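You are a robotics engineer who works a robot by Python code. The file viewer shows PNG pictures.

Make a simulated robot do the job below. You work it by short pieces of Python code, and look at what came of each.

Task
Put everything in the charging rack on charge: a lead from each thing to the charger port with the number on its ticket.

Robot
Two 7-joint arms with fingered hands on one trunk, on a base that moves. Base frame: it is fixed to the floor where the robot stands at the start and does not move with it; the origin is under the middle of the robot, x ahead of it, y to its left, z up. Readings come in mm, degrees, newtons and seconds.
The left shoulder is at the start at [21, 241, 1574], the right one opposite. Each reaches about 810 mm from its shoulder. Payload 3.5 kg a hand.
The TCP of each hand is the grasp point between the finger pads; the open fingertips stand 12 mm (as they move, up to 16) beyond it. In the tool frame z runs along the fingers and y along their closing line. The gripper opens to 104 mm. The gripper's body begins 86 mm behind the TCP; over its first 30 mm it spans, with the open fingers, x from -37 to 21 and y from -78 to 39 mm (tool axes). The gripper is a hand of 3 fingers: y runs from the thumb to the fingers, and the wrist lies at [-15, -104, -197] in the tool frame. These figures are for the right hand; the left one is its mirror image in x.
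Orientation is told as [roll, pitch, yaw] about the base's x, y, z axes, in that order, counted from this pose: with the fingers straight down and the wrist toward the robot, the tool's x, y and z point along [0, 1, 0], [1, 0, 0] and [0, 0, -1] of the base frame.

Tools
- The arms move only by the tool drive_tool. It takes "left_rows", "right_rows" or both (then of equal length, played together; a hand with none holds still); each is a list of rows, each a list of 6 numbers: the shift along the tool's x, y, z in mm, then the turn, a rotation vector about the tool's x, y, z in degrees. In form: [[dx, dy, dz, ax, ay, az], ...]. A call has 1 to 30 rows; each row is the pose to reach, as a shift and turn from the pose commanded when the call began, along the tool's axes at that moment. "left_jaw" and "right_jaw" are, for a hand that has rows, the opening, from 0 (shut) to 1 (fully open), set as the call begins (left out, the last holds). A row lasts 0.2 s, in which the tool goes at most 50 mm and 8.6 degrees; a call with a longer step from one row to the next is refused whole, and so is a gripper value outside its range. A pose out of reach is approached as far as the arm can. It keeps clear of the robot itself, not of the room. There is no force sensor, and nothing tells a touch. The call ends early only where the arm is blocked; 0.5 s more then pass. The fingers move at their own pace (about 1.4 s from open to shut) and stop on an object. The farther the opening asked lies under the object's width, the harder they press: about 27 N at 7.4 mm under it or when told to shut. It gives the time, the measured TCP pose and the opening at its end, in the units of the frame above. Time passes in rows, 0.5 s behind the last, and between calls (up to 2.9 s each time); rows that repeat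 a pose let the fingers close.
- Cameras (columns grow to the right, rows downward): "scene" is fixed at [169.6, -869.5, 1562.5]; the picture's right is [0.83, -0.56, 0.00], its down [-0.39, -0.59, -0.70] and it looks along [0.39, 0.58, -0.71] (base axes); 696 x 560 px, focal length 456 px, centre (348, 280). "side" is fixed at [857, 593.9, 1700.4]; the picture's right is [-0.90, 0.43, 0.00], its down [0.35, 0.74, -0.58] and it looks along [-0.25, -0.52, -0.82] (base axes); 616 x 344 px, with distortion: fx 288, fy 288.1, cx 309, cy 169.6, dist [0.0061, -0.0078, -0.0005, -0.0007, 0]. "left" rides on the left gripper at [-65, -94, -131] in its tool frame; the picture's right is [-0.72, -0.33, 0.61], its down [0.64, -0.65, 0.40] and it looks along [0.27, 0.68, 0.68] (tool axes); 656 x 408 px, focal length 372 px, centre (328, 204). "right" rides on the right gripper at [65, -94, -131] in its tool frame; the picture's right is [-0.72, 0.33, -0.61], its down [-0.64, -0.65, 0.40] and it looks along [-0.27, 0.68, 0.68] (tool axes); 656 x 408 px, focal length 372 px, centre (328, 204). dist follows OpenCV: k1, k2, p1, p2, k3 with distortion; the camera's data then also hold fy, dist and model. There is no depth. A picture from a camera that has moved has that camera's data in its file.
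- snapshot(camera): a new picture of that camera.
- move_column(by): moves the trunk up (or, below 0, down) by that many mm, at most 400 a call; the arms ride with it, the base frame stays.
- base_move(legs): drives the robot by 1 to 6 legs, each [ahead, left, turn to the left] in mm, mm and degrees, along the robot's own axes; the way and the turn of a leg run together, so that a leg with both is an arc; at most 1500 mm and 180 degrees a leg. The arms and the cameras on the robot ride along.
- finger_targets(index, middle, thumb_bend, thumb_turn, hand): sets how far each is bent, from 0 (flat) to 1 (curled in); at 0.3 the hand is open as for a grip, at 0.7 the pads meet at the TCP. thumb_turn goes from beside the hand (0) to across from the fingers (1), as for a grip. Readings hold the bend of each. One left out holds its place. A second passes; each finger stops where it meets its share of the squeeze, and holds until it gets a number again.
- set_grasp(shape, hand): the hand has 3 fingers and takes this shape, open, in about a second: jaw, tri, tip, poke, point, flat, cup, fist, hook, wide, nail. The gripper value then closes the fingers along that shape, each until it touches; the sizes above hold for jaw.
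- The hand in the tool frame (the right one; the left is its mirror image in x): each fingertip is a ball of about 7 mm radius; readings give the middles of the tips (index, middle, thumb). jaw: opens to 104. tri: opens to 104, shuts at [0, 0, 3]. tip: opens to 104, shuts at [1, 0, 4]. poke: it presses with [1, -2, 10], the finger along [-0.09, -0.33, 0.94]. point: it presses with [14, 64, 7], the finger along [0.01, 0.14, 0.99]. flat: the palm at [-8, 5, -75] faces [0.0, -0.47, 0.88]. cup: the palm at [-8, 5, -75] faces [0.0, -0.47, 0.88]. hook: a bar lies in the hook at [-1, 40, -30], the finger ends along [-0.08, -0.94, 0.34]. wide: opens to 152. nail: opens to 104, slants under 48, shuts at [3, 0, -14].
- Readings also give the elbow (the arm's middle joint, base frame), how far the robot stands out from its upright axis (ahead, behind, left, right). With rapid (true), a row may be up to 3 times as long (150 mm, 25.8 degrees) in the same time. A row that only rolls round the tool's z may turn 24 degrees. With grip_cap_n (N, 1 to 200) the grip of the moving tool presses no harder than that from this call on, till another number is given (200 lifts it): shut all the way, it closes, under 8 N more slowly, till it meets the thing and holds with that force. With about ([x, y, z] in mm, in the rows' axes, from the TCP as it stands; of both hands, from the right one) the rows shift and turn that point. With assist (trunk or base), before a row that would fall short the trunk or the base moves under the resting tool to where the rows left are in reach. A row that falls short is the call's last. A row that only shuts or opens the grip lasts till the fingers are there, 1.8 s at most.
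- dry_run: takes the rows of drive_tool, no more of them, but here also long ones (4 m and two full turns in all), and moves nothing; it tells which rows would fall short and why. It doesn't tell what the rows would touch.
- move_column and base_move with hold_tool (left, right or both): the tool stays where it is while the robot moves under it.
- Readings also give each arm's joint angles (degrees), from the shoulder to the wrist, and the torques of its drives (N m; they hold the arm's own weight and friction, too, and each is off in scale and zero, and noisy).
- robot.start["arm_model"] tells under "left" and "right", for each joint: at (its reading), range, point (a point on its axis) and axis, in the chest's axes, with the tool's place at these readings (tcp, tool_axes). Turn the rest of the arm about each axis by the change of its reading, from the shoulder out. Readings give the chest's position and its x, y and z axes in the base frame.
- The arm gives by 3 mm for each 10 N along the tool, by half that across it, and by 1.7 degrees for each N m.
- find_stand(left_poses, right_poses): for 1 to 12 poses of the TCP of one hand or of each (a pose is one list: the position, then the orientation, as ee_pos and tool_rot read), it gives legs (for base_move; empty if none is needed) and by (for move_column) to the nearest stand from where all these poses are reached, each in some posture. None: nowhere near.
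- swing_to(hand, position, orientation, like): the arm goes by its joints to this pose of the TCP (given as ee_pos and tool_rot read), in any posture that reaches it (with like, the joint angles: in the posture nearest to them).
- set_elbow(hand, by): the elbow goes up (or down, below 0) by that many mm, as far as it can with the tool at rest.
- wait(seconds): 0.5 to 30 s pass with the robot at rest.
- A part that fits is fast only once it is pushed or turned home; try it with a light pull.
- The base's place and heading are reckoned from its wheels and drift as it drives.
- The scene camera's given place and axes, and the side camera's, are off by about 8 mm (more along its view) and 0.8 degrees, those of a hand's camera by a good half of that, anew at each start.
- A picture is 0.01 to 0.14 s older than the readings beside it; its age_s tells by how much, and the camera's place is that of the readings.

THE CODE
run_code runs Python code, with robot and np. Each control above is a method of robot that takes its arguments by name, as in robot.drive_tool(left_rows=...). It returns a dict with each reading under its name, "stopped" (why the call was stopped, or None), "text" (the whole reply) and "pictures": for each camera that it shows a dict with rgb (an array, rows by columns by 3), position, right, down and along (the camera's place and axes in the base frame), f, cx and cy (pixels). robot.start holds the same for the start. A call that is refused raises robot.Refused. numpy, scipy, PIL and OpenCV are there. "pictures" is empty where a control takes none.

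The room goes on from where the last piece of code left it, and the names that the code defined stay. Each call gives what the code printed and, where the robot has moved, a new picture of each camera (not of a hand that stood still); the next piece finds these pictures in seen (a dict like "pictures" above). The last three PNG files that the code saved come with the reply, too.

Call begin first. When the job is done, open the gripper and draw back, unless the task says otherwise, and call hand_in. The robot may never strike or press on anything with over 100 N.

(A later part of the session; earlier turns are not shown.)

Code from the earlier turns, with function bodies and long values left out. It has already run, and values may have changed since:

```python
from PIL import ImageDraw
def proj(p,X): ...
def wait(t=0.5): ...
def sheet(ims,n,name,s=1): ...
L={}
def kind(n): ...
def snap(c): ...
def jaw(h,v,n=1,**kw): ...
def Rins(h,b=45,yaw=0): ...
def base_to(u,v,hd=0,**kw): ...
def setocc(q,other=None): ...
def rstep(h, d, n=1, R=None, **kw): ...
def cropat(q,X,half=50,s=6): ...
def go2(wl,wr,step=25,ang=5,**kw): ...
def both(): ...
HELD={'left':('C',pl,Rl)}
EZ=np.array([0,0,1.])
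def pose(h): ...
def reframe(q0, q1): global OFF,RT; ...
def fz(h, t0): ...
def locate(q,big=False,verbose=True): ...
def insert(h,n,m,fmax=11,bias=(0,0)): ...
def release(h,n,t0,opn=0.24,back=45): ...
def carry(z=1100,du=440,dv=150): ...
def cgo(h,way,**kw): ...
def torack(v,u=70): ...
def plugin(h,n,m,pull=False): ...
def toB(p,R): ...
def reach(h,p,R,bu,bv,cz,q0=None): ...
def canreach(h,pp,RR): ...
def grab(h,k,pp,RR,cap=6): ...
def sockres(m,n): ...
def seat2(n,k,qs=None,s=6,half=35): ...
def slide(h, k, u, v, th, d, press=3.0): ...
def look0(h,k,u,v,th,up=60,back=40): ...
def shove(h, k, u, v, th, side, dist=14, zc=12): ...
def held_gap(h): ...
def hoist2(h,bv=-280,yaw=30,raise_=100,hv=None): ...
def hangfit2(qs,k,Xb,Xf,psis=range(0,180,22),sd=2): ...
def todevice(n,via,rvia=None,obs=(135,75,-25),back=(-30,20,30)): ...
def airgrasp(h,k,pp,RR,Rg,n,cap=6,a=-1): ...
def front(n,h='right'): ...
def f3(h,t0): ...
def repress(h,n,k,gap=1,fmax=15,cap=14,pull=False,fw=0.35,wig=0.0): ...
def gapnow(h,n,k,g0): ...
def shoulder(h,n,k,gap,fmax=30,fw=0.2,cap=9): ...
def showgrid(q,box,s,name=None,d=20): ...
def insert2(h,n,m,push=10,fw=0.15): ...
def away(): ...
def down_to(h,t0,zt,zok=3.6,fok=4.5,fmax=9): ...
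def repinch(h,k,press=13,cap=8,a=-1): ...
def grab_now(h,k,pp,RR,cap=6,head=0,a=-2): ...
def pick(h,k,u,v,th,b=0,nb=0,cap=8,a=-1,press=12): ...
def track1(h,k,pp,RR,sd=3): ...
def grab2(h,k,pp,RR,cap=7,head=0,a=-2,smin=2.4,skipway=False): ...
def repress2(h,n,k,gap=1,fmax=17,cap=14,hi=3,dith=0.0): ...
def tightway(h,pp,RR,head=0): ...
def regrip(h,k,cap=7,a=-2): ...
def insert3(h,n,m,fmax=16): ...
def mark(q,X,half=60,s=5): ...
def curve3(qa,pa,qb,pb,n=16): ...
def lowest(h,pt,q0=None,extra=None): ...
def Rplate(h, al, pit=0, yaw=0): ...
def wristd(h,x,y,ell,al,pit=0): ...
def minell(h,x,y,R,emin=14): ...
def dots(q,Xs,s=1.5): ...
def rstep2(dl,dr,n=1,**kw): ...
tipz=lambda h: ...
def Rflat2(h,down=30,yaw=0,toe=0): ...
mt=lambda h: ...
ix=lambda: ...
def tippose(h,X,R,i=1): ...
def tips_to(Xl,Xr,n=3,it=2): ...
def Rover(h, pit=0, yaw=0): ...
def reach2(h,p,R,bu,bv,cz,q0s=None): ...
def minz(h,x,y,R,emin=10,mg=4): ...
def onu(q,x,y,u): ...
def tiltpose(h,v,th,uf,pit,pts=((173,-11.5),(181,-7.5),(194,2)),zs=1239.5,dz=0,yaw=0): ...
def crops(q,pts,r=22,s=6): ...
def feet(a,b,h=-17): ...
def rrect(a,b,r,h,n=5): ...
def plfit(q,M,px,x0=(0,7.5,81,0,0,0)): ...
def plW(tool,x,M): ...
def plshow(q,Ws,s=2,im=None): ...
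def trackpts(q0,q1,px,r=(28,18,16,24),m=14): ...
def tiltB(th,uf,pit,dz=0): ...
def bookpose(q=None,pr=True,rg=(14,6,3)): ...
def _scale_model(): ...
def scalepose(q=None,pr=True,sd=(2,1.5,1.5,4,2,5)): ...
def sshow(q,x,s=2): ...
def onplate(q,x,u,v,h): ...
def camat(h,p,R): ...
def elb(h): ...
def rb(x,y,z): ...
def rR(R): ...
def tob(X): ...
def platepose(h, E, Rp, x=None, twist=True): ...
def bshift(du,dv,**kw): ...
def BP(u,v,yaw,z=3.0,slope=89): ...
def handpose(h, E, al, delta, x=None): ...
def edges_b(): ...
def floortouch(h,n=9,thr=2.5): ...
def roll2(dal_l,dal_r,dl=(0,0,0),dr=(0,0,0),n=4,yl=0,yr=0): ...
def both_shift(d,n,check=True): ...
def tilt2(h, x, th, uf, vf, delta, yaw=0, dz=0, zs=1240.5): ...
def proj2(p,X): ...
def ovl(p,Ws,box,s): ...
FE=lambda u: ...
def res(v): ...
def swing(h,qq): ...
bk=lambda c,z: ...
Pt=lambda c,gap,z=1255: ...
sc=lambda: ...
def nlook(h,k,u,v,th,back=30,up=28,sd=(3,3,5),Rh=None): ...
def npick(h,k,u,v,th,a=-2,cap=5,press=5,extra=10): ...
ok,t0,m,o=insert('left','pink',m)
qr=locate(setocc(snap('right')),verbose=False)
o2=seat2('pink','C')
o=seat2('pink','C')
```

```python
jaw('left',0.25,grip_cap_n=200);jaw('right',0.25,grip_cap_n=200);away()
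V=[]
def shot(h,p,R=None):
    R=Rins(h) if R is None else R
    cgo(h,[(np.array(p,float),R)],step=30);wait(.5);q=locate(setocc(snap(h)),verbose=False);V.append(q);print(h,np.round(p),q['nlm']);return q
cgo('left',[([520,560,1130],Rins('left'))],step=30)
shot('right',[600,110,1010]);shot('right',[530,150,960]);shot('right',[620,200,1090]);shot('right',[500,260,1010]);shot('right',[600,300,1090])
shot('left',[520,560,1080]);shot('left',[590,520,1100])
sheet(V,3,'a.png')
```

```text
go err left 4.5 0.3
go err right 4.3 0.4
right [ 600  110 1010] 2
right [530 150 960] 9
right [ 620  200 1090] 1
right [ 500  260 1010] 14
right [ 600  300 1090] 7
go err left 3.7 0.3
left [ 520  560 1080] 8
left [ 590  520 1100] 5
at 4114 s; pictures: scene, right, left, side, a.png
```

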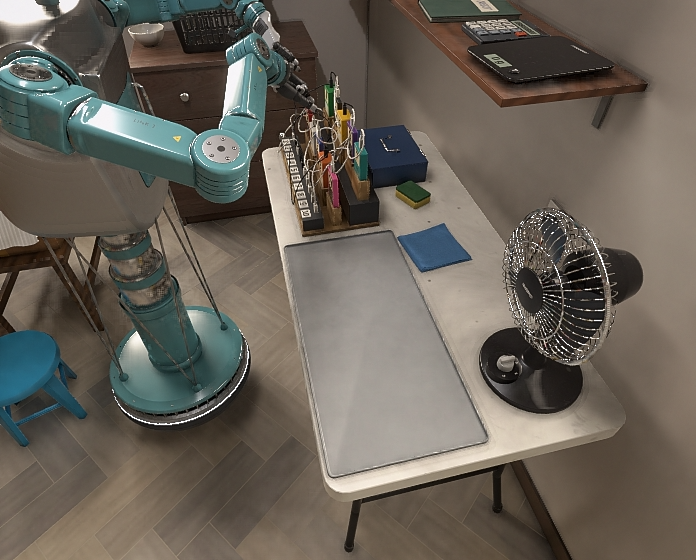

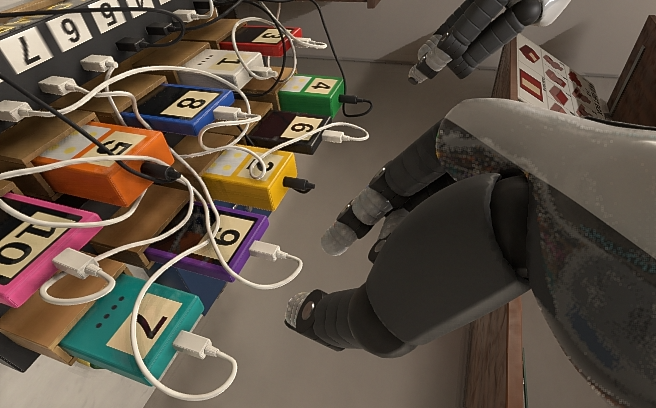

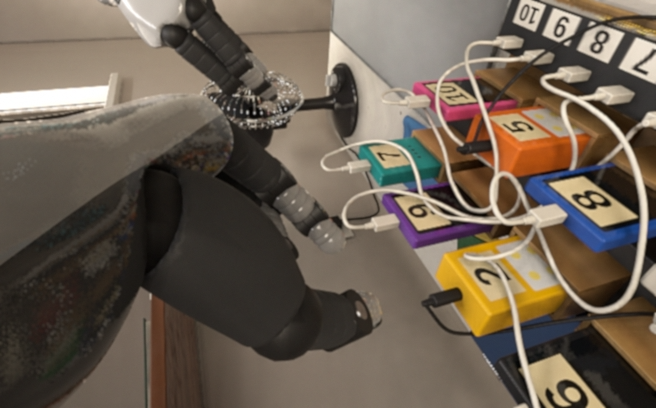

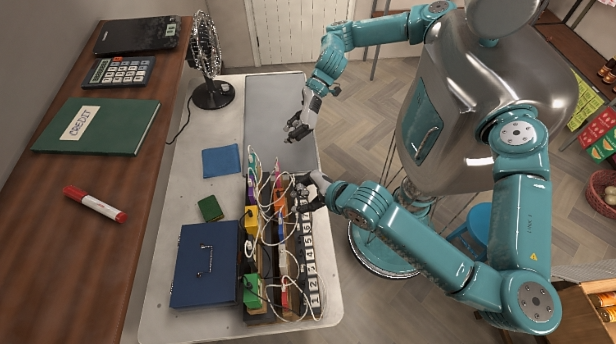

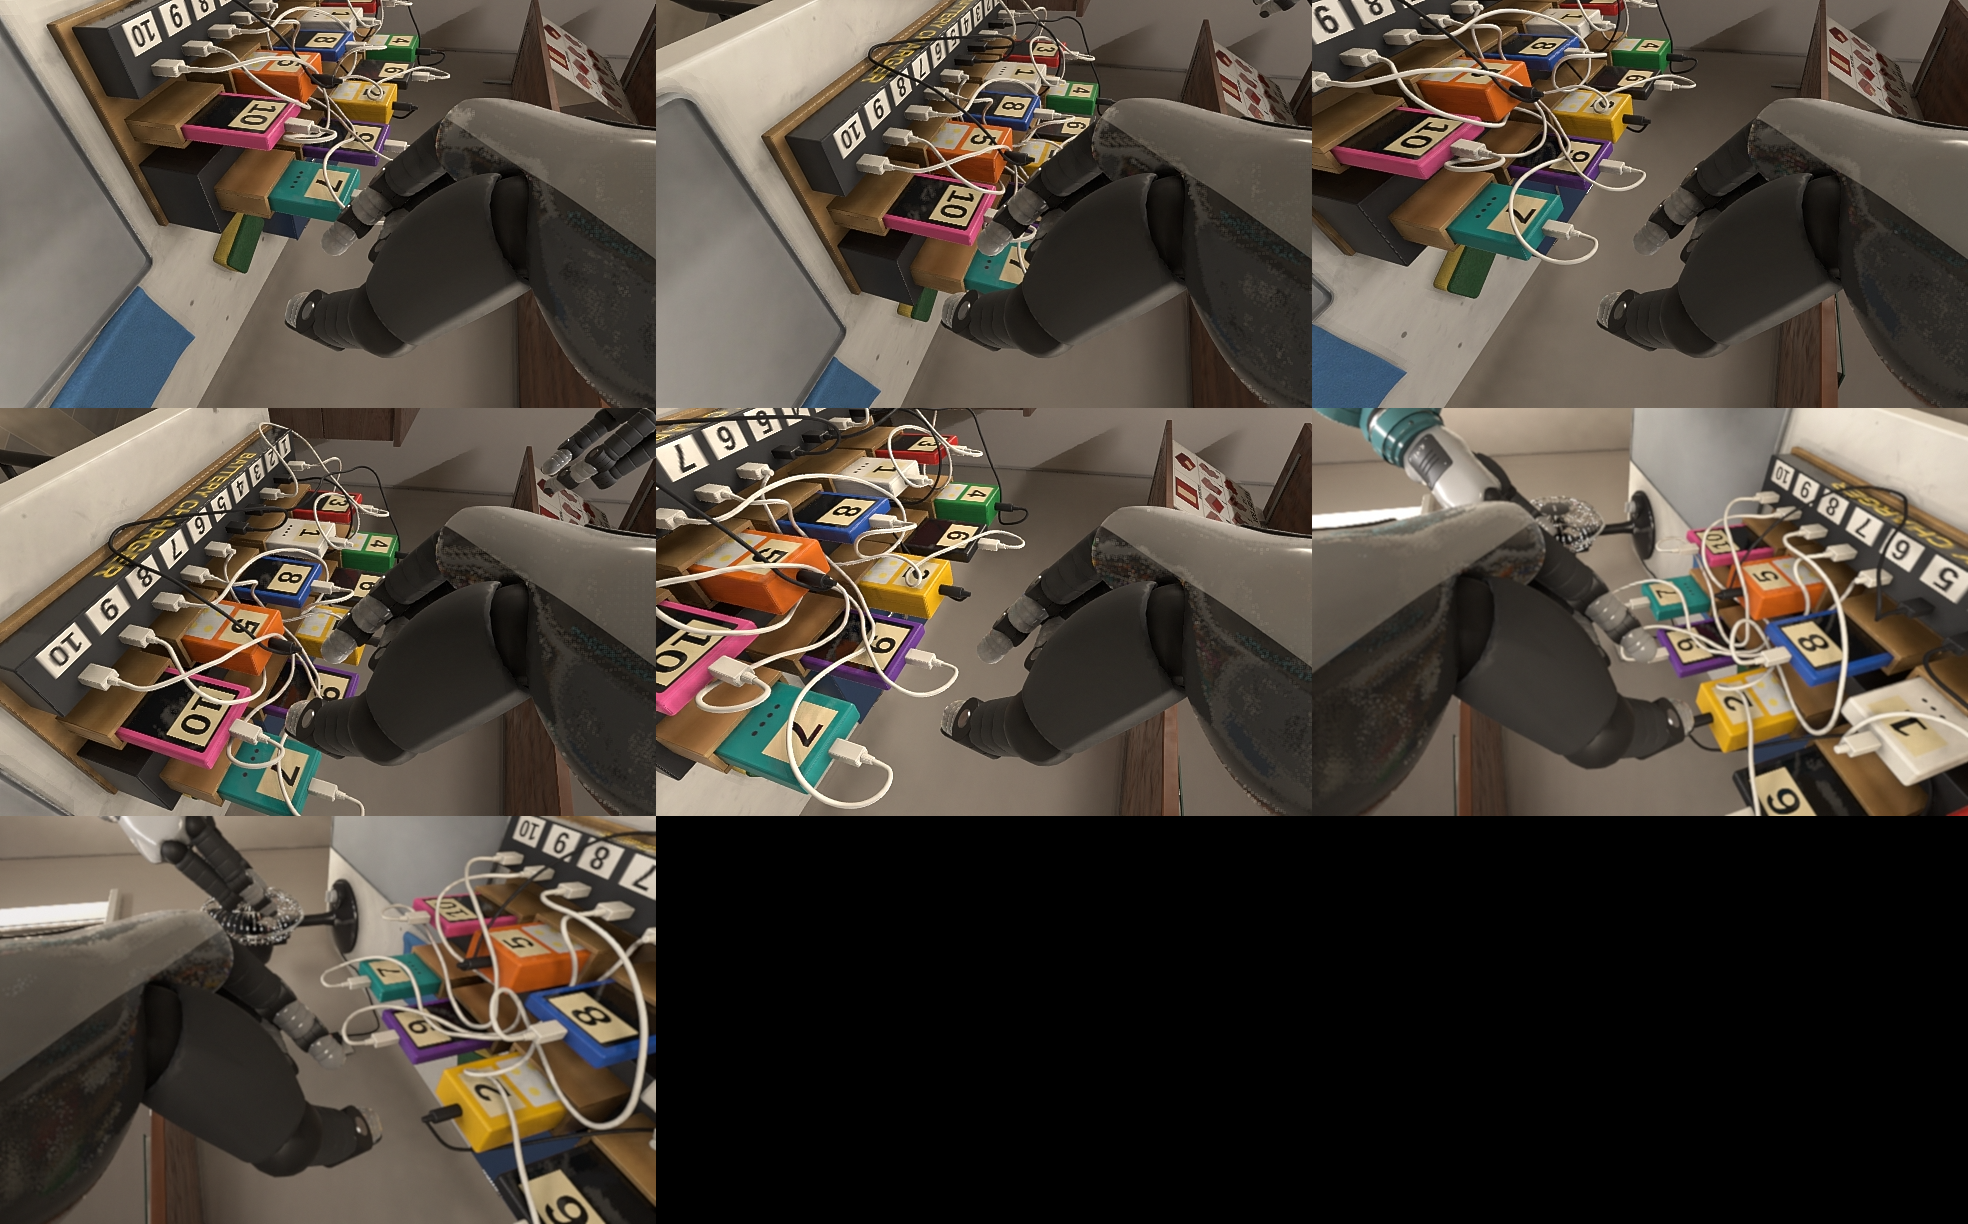

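```python
a,b=carry(1130);go2([(a[0]+[0,60,0],a[1])],[b],step=30)
base_to(70,560);ql,qr=both();reframe(qr,locate(qr,True))
cgo('left',[([520,830,1130],Rins('left'))],step=30)
shot('right',[500,400,1020]);shot('right',[600,420,1100]);shot('right',[490,520,1020]);shot('right',[590,540,1110]);shot('right',[480,600,1010])
cgo('right',[([490,420,1100],Rins('right'))],step=30)
shot('left',[510,800,1020]);shot('left',[600,790,1090]);shot('left',[500,700,1060]);shot('left',[590,680,1120])
sheet(V[7:],3,'a.png')
```

```text
loc right [2.5 0.8 0.3] yaw 0.21 7 bad [] sd [0.54, 0.41, 0.39]
right [ 500  400 1020] 9
right [ 600  420 1100] 3
go err right 3.3 0.1
right [ 490  520 1020] 5
right [ 590  540 1110] 3
right [ 480  600 1010] 3
go err left 3.7 0.3
left [ 510  800 1020] 9
go err left 4.0 0.3
left [ 600  790 1090] 4
left [ 500  700 1060] 12
left [ 590  680 1120] 5
at 4138 s; pictures: scene, right, left, side, a.png
```

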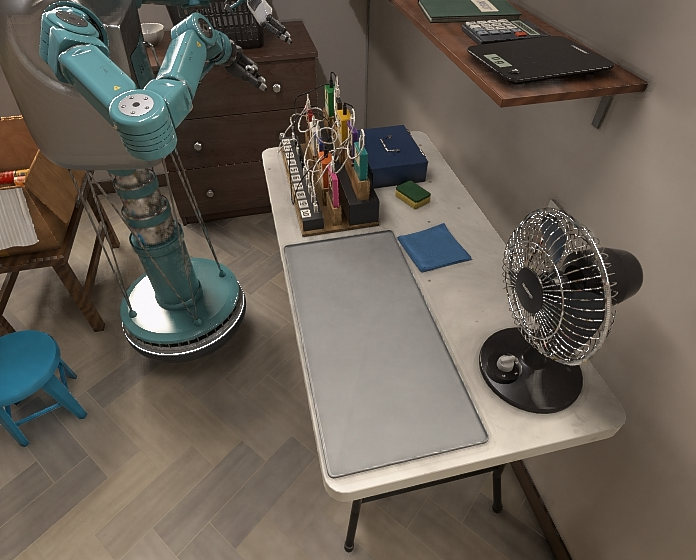

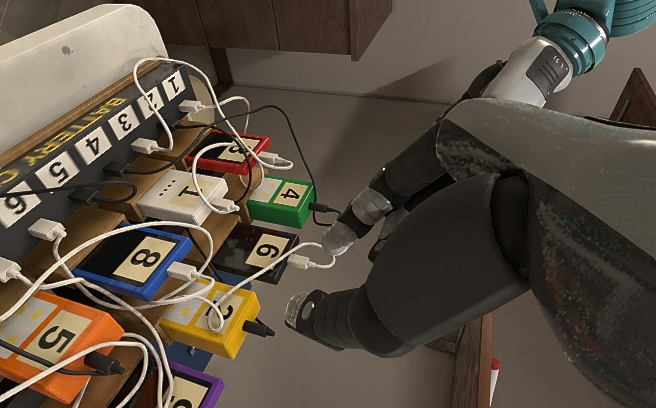

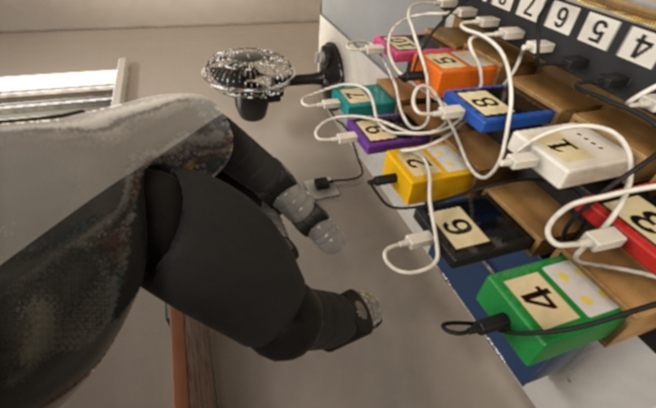

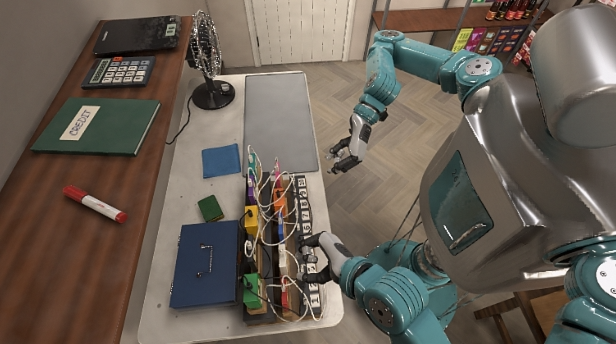

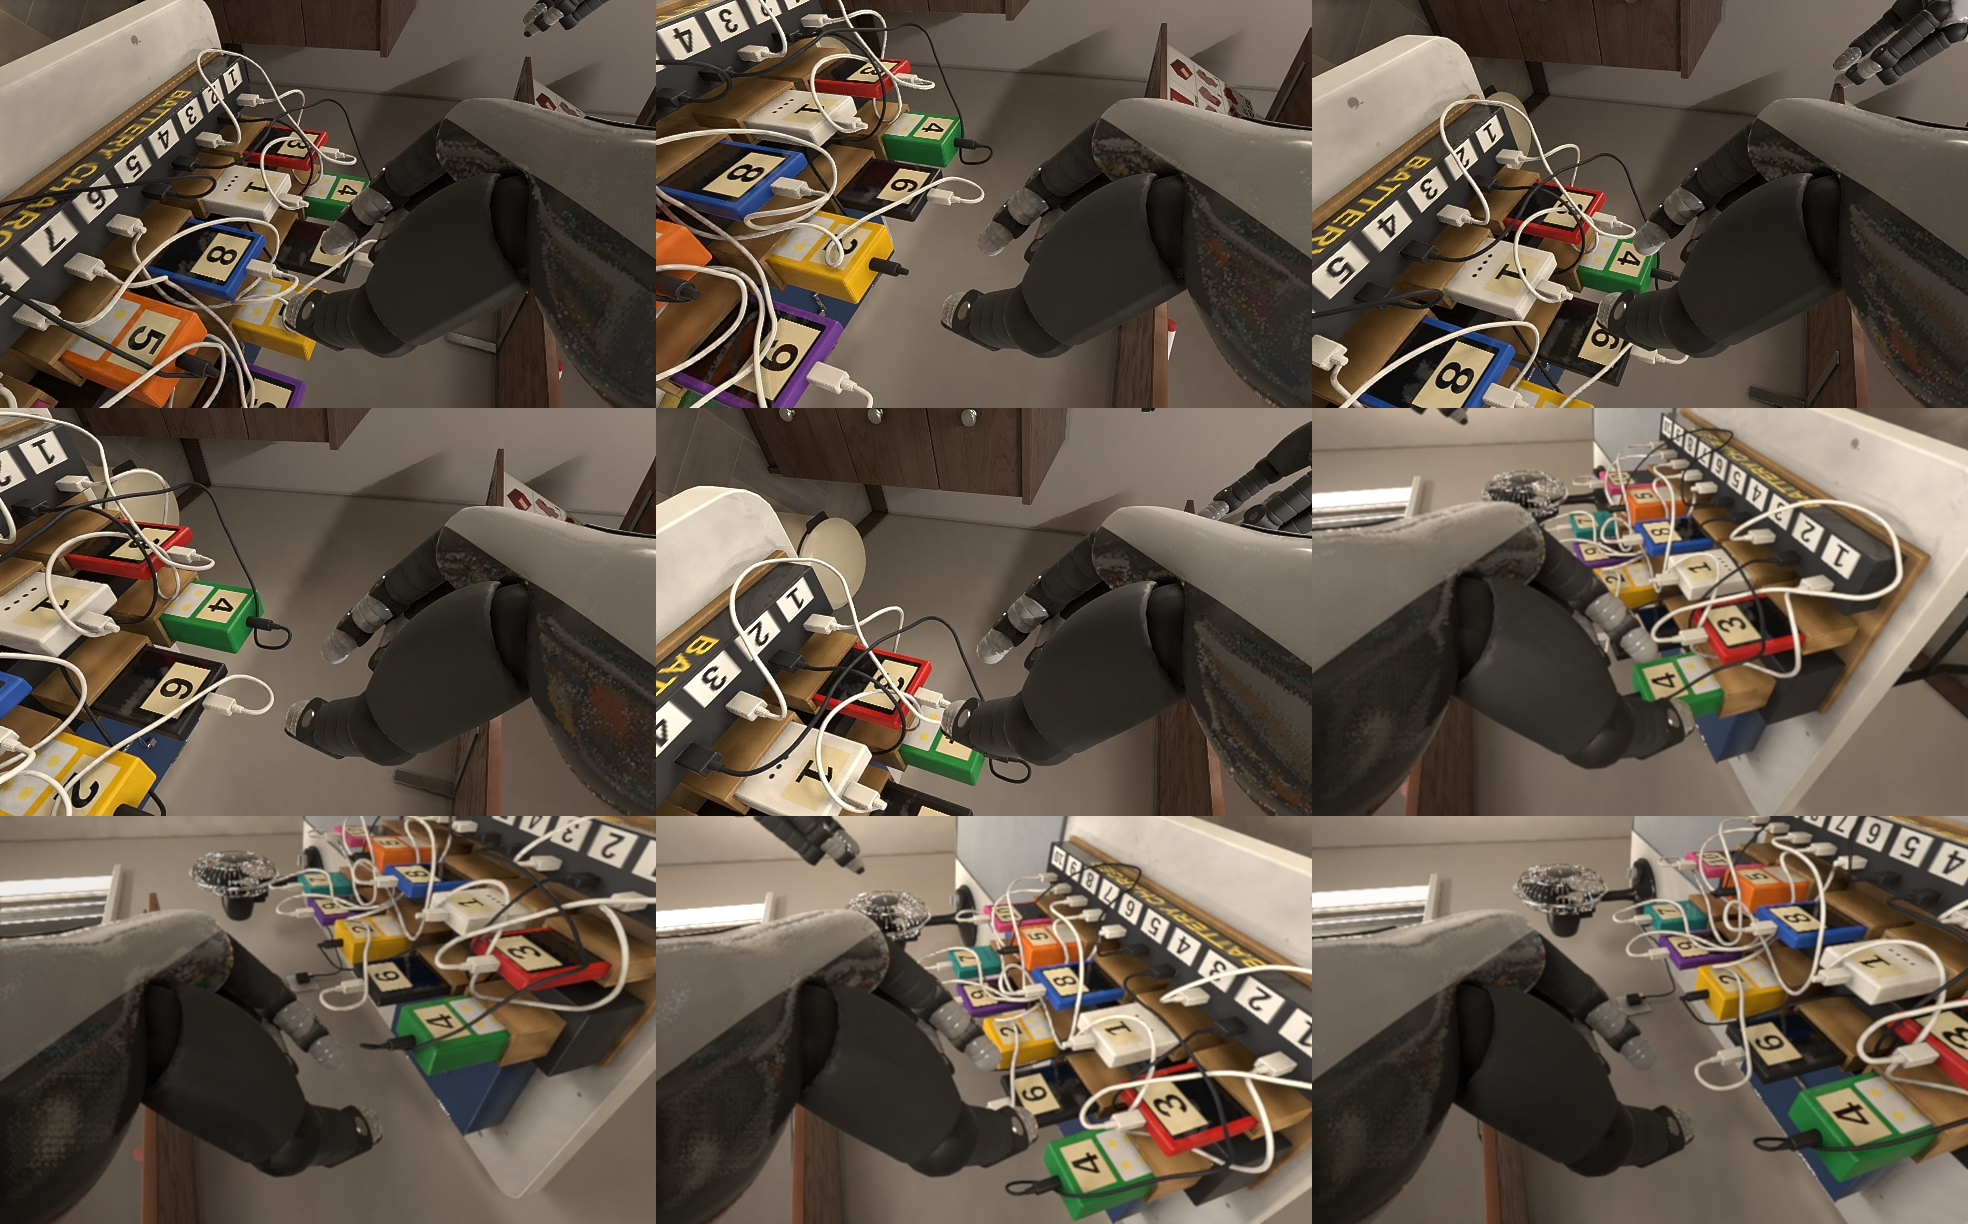

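```python
import io,contextlib
allp=[('p%d'%i,'A') for i in range(1,11)]+[(n,kind(n)) for n in ['white','yellow','red','green','orange','black','teal','blue','purple','pink']]
def visq(q,X):
    c=proj(q,X)
    if not(15<c[0]<641 and 15<c[1]<393): return False
    if q['hand']=='right': return not(c[0]>275 and c[1]>95 and (c[0]>430 or c[1]>270 or (c[0]>315 and c[1]>170-(c[0]-315)*0.55+30)))
    return not(c[0]<385 and c[1]>90 and (c[0]<240 or c[1]>280 or (c[0]<345 and c[1]>120+(c[0]-240)*0.8)))
crops_=[];SEAT={}
for n,k in allp:
    qs=[q for q in V if q['nlm']>=3 and visq(q,L[n]+[0,0,3]) and visq(q,L[n]+[0,0,22]) and np.linalg.norm(q['position']-L[n])<400]
    qs.sort(key=lambda q:np.linalg.norm(q['position']-L[n])*(1 if q['hand']=='right' else 1.3));qs=qs[:4]
    if not qs: print(n,'none');continue
    o=seat2(n,k,qs,s=5,half=28);im=o[len(qs)].resize((280,280));ImageDraw.Draw(im).text((4,4),n,fill=(255,255,0));crops_.append(im)
sheet(crops_,5,'a.png')
```

```text
seat p1 base [-0.36, 0.37, 0.42] rot [-2.2  1.1 -1.2] 0.36 327 [3, 12, 9]
seat p2 base [0.66, -0.1, -0.4] rot [ 0.7 -1.3 -1.4] 0.25 103 [3]
seat p3 base [0.07, -0.16, 0.4] rot [ 3.2  0.1 -0.8] 0.2 234 [3, 5]
seat p4 base [1.11, 0.37, 0.14] rot [ 1.1 -2.   5.8] 0.28 234 [3, 5]
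seat p5 base [0.25, -0.04, -0.15] rot [-1.  -0.4  0.9] 0.29 109 [5]
seat p6 base [-0.05, -0.11, 0.32] rot [0.5 0.1 0.1] 0.2 116 [9]
seat p7 base [-0.01, -0.12, 0.48] rot [ 2.   0.6 -1.4] 0.22 117 [9]
seat p8 base [0.01, 0.32, 0.34] rot [-1.5 -0.7 -1.1] 0.24 114 [9]
seat p9 base [-0.0, 0.25, 0.23] rot [-0.4  1.2  0.2] 0.21 230 [14, 9]
seat p10 base [-0.21, 0.16, 0.14] rot [-0.4  0.7  0.6] 0.22 230 [9, 14]
seat white base [0.62, 0.39, -0.03] rot [ 3.1  1.  -1.2] 0.43 395 [3, 3, 5, 3]
seat yellow base [0.44, -0.21, -0.51] rot [-0.  -0.3  0. ] 0.28 165 [3, 5]
seat red base [0.21, 0.02, 0.16] rot [ 4.2 -0.2 -4. ] 0.4 411 [3, 5, 12, 4]
seat green base [0.42, 0.47, -0.4] rot [ 1.  -0.6  0. ] 0.28 242 [3, 5, 4]
seat orange base [-0.31, 0.46, 0.24] rot [2.4 1.9 0. ] 0.49 371 [9, 7, 14, 5]
Traceback (most recent call last):
  File "code507", line 13, in <module>
    o=seat2(n,k,qs,s=5,half=28);im=o[len(qs)].resize((280,280));ImageDraw.Draw(im).text((4,4),n,fill=(255,255,0));crops_.append(im)
  File "code142", line 5, in seat2
    p0=L[n]+EZ*DIM[k]['hl'];sd=[1.5,.6,.6,1.5*(k!='R'),2.5,2.5]
               ~~~^^^
KeyError: 'K'
at 4138 s; pictures: none, as the robot has not moved
```

```python
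print([(n,kind(n)) for n in ['black','teal','blue','purple','pink']])
for n in ['black','teal','blue','purple','pink']:
    k='C'
    qs=[q for q in V if q['nlm']>=3 and visq(q,L[n]+[0,0,3]) and visq(q,L[n]+[0,0,22]) and np.linalg.norm(q['position']-L[n])<400]
    qs.sort(key=lambda q:np.linalg.norm(q['position']-L[n])*(1 if q['hand']=='right' else 1.3));qs=qs[:4]
    o=seat2(n,k,qs,s=5,half=28);im=o[len(qs)].resize((280,280));ImageDraw.Draw(im).text((4,4),n,fill=(255,255,0));crops_.append(im)
sheet(crops_,5,'a.png')
```

```text
[('black', 'K'), ('teal', 'C'), ('blue', 'C'), ('purple', 'C'), ('pink', 'C')]
seat black base [-0.24, -0.1, 0.13] rot [ 0.2  0.4 -0.1] 0.3 323 [3, 3, 5]
seat teal base [-0.0, -0.02, 0.22] rot [ 0.1 -0.4 -2.2] 0.28 106 [7]
seat blue base [-0.39, 0.38, 0.19] rot [ 0.6  0.6 -3.6] 0.33 425 [3, 9, 5, 8]
seat purple base [-0.35, 0.28, 0.61] rot [ 0.2 -0.1 -3.7] 0.22 325 [3, 7, 5]
seat pink base [-0.47, 0.06, 0.91] rot [ 3.8  1.4 -4.7] 0.29 216 [7, 14]
at 4138 s; pictures: a.png
```

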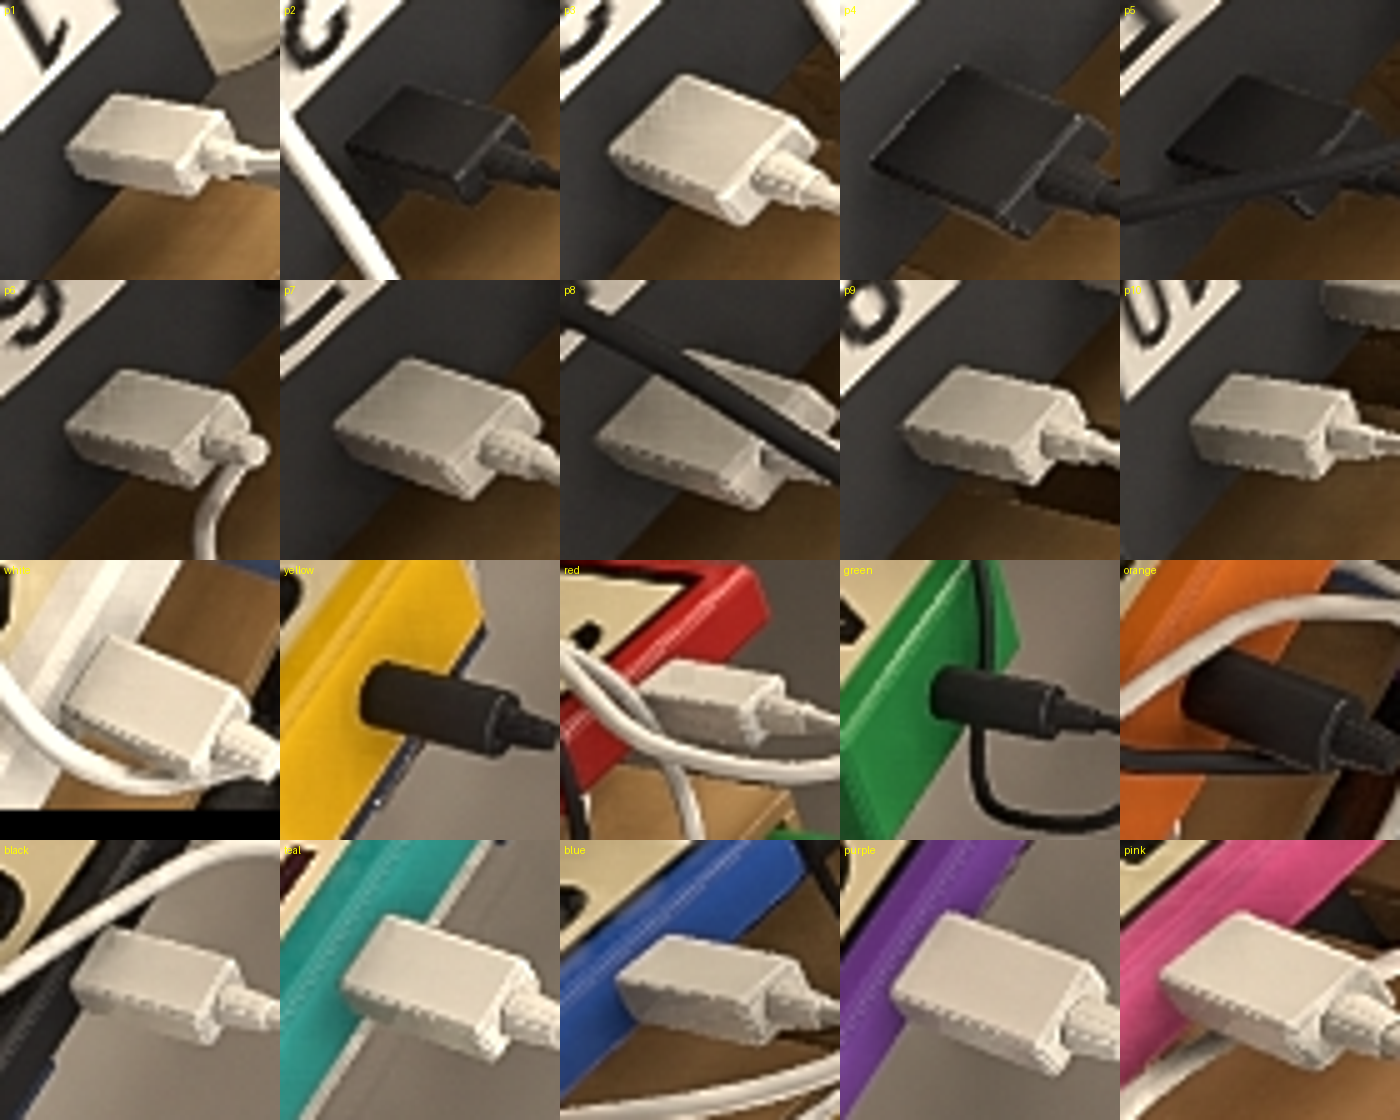

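```python
a,b=carry(1130);go2([(a[0]+[0,90,0],a[1])],[b],step=30)
base_to(70,300);cgo('right',[([500,230,1040],Rins('right'))],step=30);wait(.5);qr=setocc(snap('right'));reframe(qr,locate(qr,True))
V2=[]
for p_ in ([545,250,990],[585,235,985],[600,270,965]):
    cgo('right',[(np.array(p_,float),Rins('right'))],step=20);wait(.5);V2.append(locate(setocc(snap('right')),verbose=False))
o=seat2('pink','C',V2,s=6,half=40);sheet(o,3,'a.png')
```

```text
loc right [-0.5 -2.6 -0.1] yaw -0.10 13 bad [] sd [0.35, 0.14, 0.32]
seat pink base [-0.42, -0.15, 0.84] rot [ 3.9  1.1 -3.7] 0.26 324 [12, 10, 7]
at 4148 s; pictures: scene, right, left, side, a.png
```

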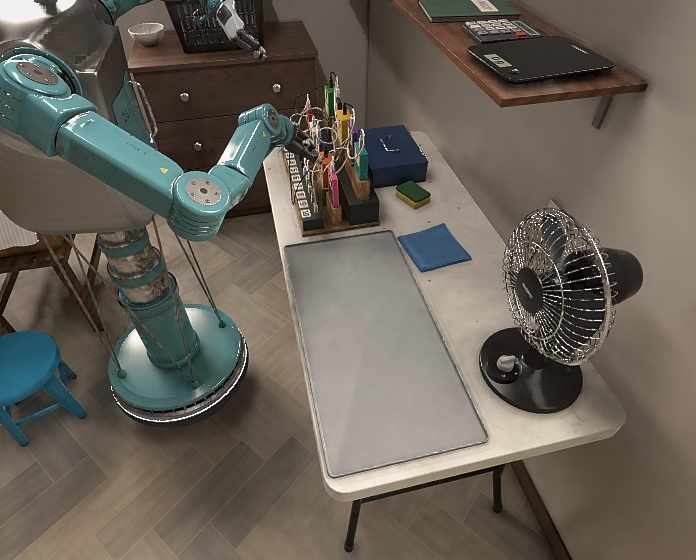

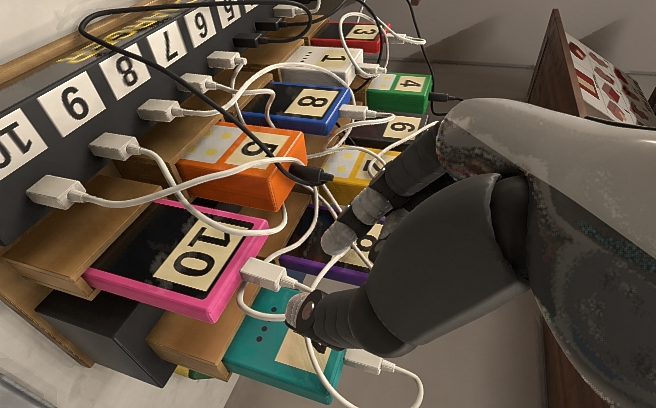

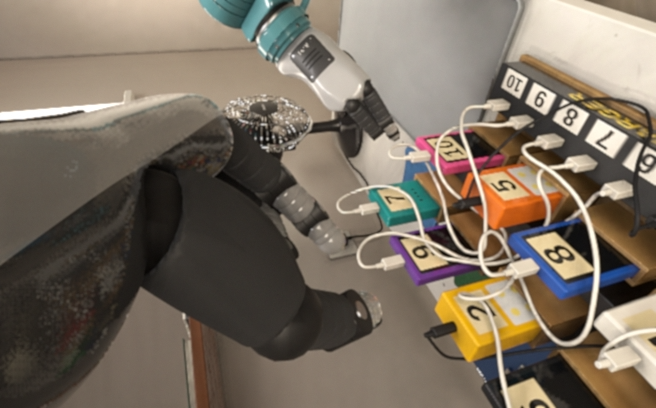

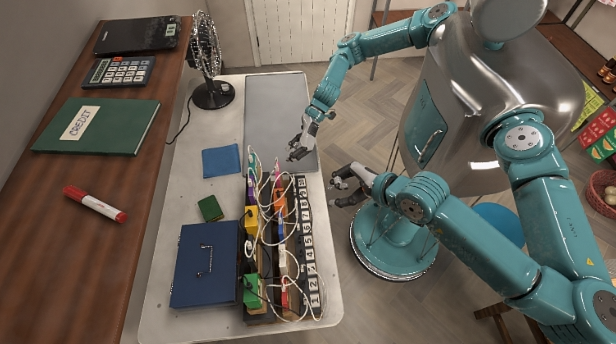

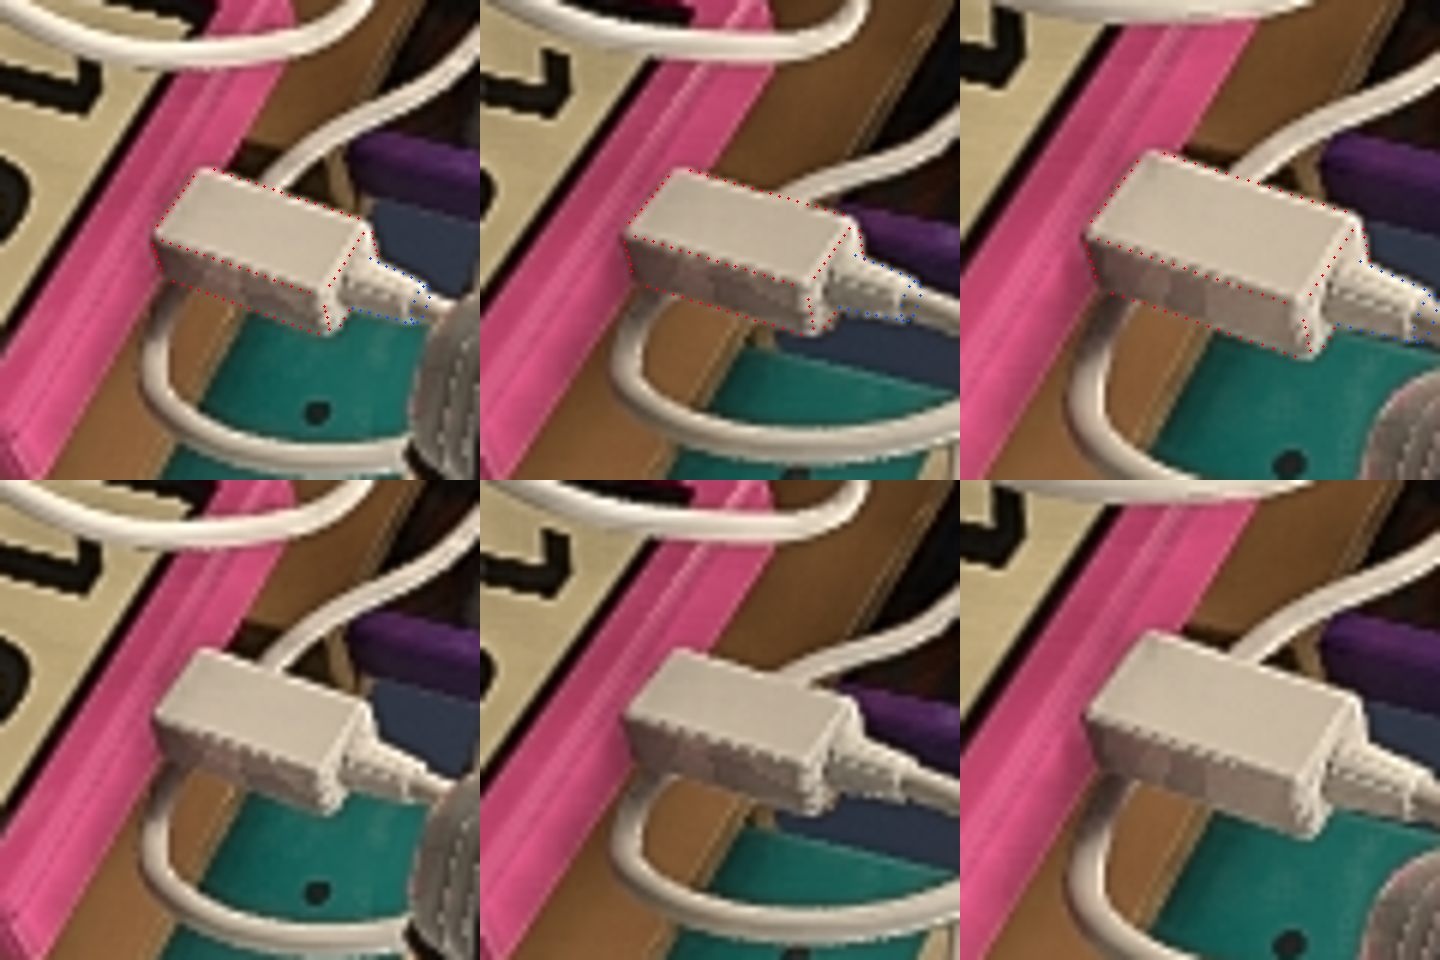

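```python
t0,o=repress2('right','pink','C',gap=0.6,fmax=15,cap=13);sheet(o,len(o),'a.png');print(held_gap('right'))
```

```text
close [0.1 -0.4 -0.3] [-1 -1 -0] [[1.1, 9.4, 3.0], [-8.8, -2.2, -58.0], [0.5, -13.9, 3.0]]
[0.1 -0.0 -0.2] [-2 -2 3] | [0.1 0.5 -1.8] [-1 -1 5] | [-0.2 1.7 -2.0] [1 2 6] | [-0.5 0.1 -4.1] [3 3 7] | [-0.1 0.0 -4.4] [3 4 9] | [0.7 0.4 -3.4] [3 4 11] | [0.8 0.9 -3.6] [4 4 14]
12.1
at 4158 s; pictures: scene, right, side, a.png
```

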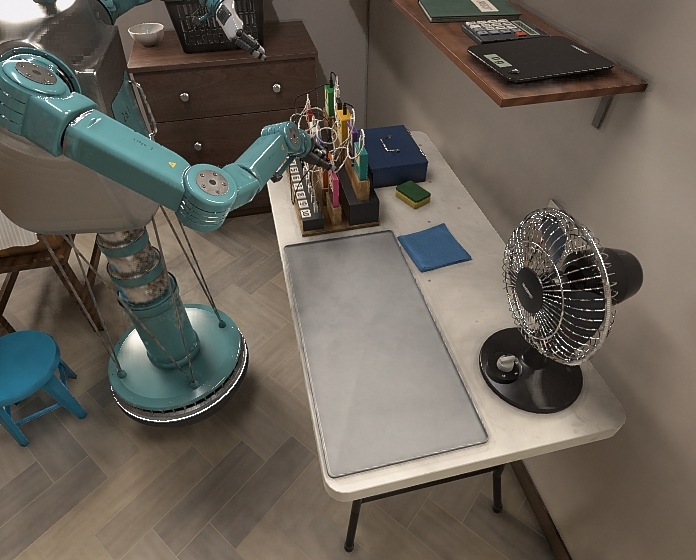

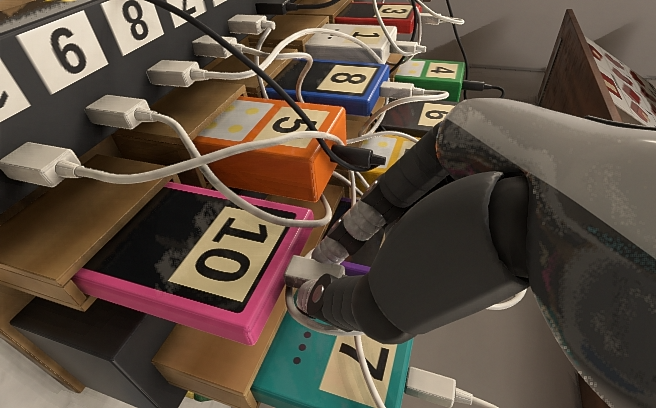

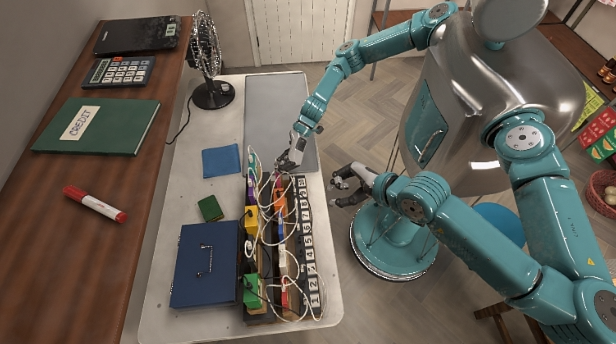

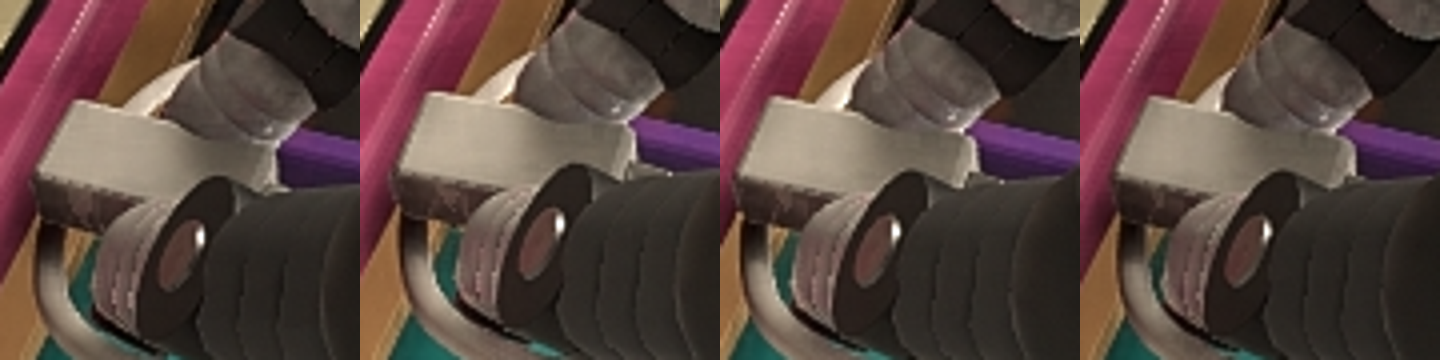

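```python
release('right','pink',t0);HELD['right']=None;V2=[]
for p_ in ([600,270,965],[585,235,985],[545,250,990]):
    cgo('right',[(np.array(p_,float),Rins('right'))],step=20);wait(.5);V2.append(locate(setocc(snap('right')),verbose=False))
o=seat2('pink','C',V2,s=6,half=40);sheet(o,3,'a.png');_=seat2('p10','A',V2);_=seat2('p9','A',V2);_=seat2('orange','R',V2[:2])
```

```text
seat pink base [-0.37, -0.38, 0.43] rot [-0.1  0.1 -3.2] 0.33 325 [7, 10, 12]
seat p10 base [-0.26, 0.08, 0.33] rot [-0.5  0.5  0.2] 0.26 341 [7, 10, 12]
seat p9 base [-0.31, -0.08, 0.85] rot [-0.1  0.7 -0.7] 0.23 335 [7, 10, 12]
seat orange base [-0.22, -0.01, -0.37] rot [-0.5  2.5  0. ] 0.5 150 [7, 10]
at 4169 s; pictures: scene, right, side, a.png
```

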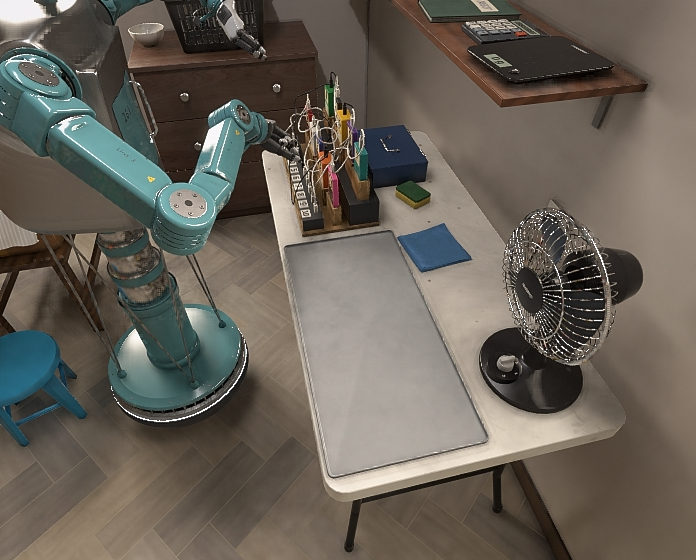

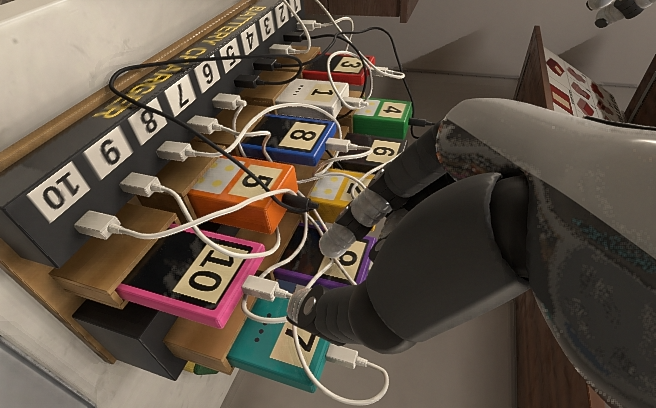

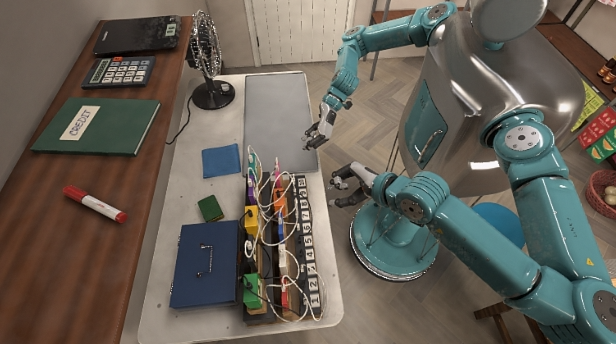

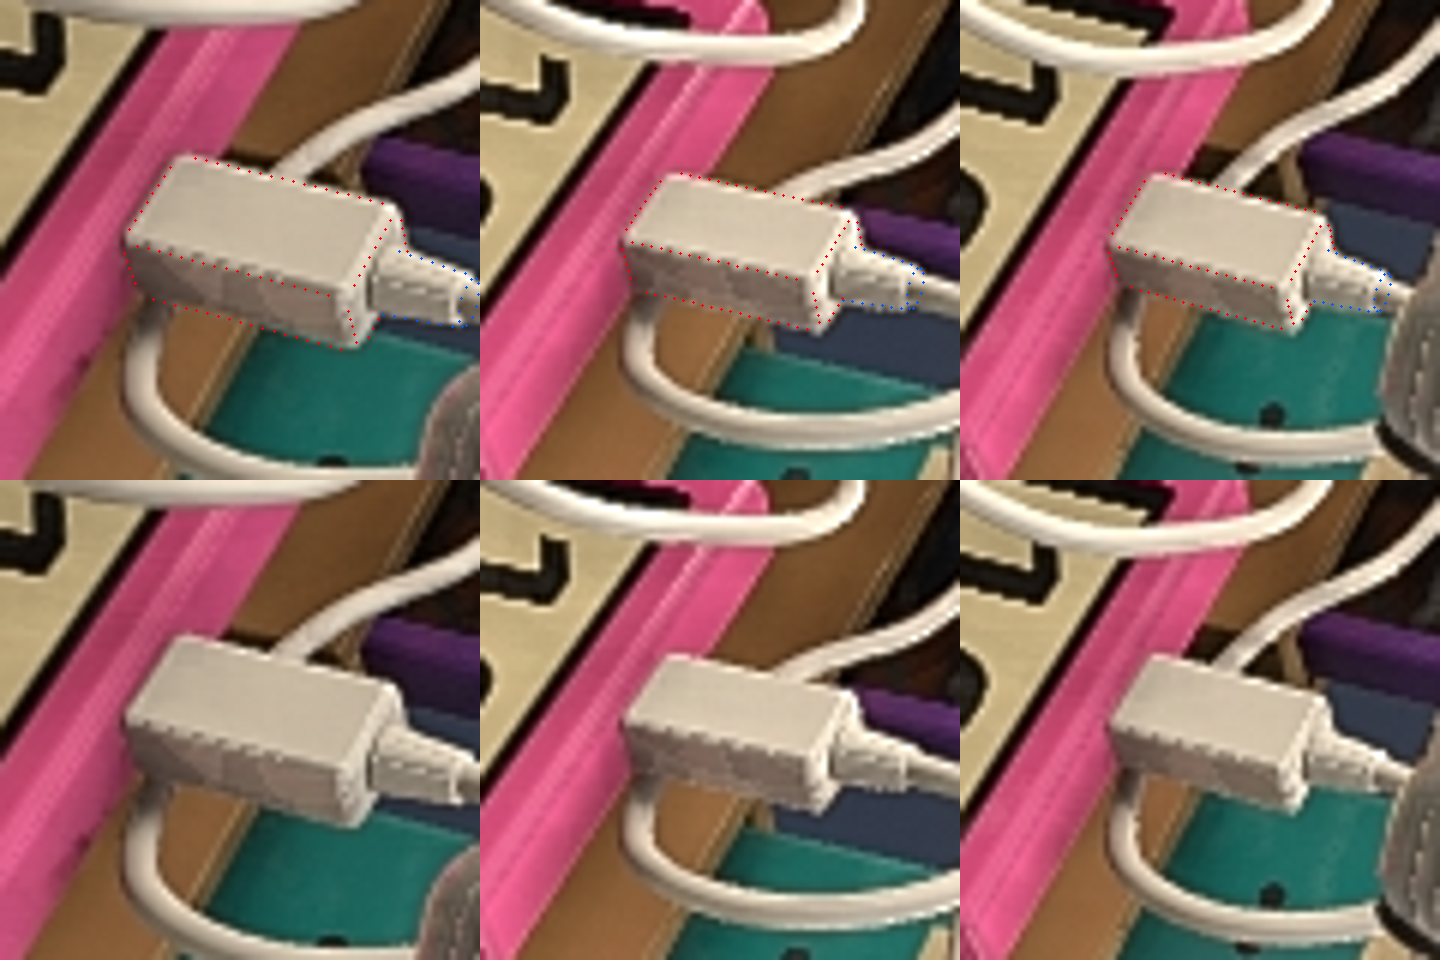

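```python
jaw('right',0.22,grip_cap_n=200)
cgo('right',[([500,200,1110],Rins('right'))],step=30)
base_to(70,600);wait(.5);qr=setocc(snap('right'));reframe(qr,locate(qr,True));print(L['white'],L['red'],pose('left')[0],pose('right')[0])
V3=[]
for p_ in ([520,530,1030],[570,535,1000],[560,620,1020]):
    cgo('right',[(np.array(p_,float),Rins('right'))],step=20);wait(.5);V3.append(locate(setocc(snap('right')),verbose=False))
cgo('right',[([510,480,1080],Rins('right'))],step=25)
for p_ in ([540,760,1020],[570,730,1000],[545,650,1030]):
    cgo('left',[(np.array(p_,float),Rins('left'))],step=20);wait(.5);V3.append(locate(setocc(snap('left')),verbose=False))
sheet(V3,3,'b.png')
o=seat2('white','C',[V3[i] for i in (0,1,3,4,5)],s=5,half=35);o2=seat2('red','C',[V3[i] for i in (0,1,2,3,4)],s=5,half=35);sheet(o[:5]+o2[:5],5,'a.png')
```

```text
loc right [1.  3.8 0.9] yaw 0.22 6 bad [] sd [0.45, 0.47, 0.33]
[638.4 578.4 890.3] [636.9 674.5 902.3] [ 511.1  837.9 1130. ] [ 506.3  507.1 1109.6]
go err right 3.1 0.1
go err right 3.9 0.2
go err left 3.8 0.5
seat white base [0.19, 0.32, 0.58] rot [ 3.9 -0.3 -2.3] 0.42 503 [3, 2, 9, 8, 10]
seat red base [0.02, 0.04, 0.41] rot [ 3.5  0.4 -3.6] 0.35 518 [3, 2, 2, 9, 8]
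at 4186 s; pictures: scene, right, left, side, b.png, a.png
```

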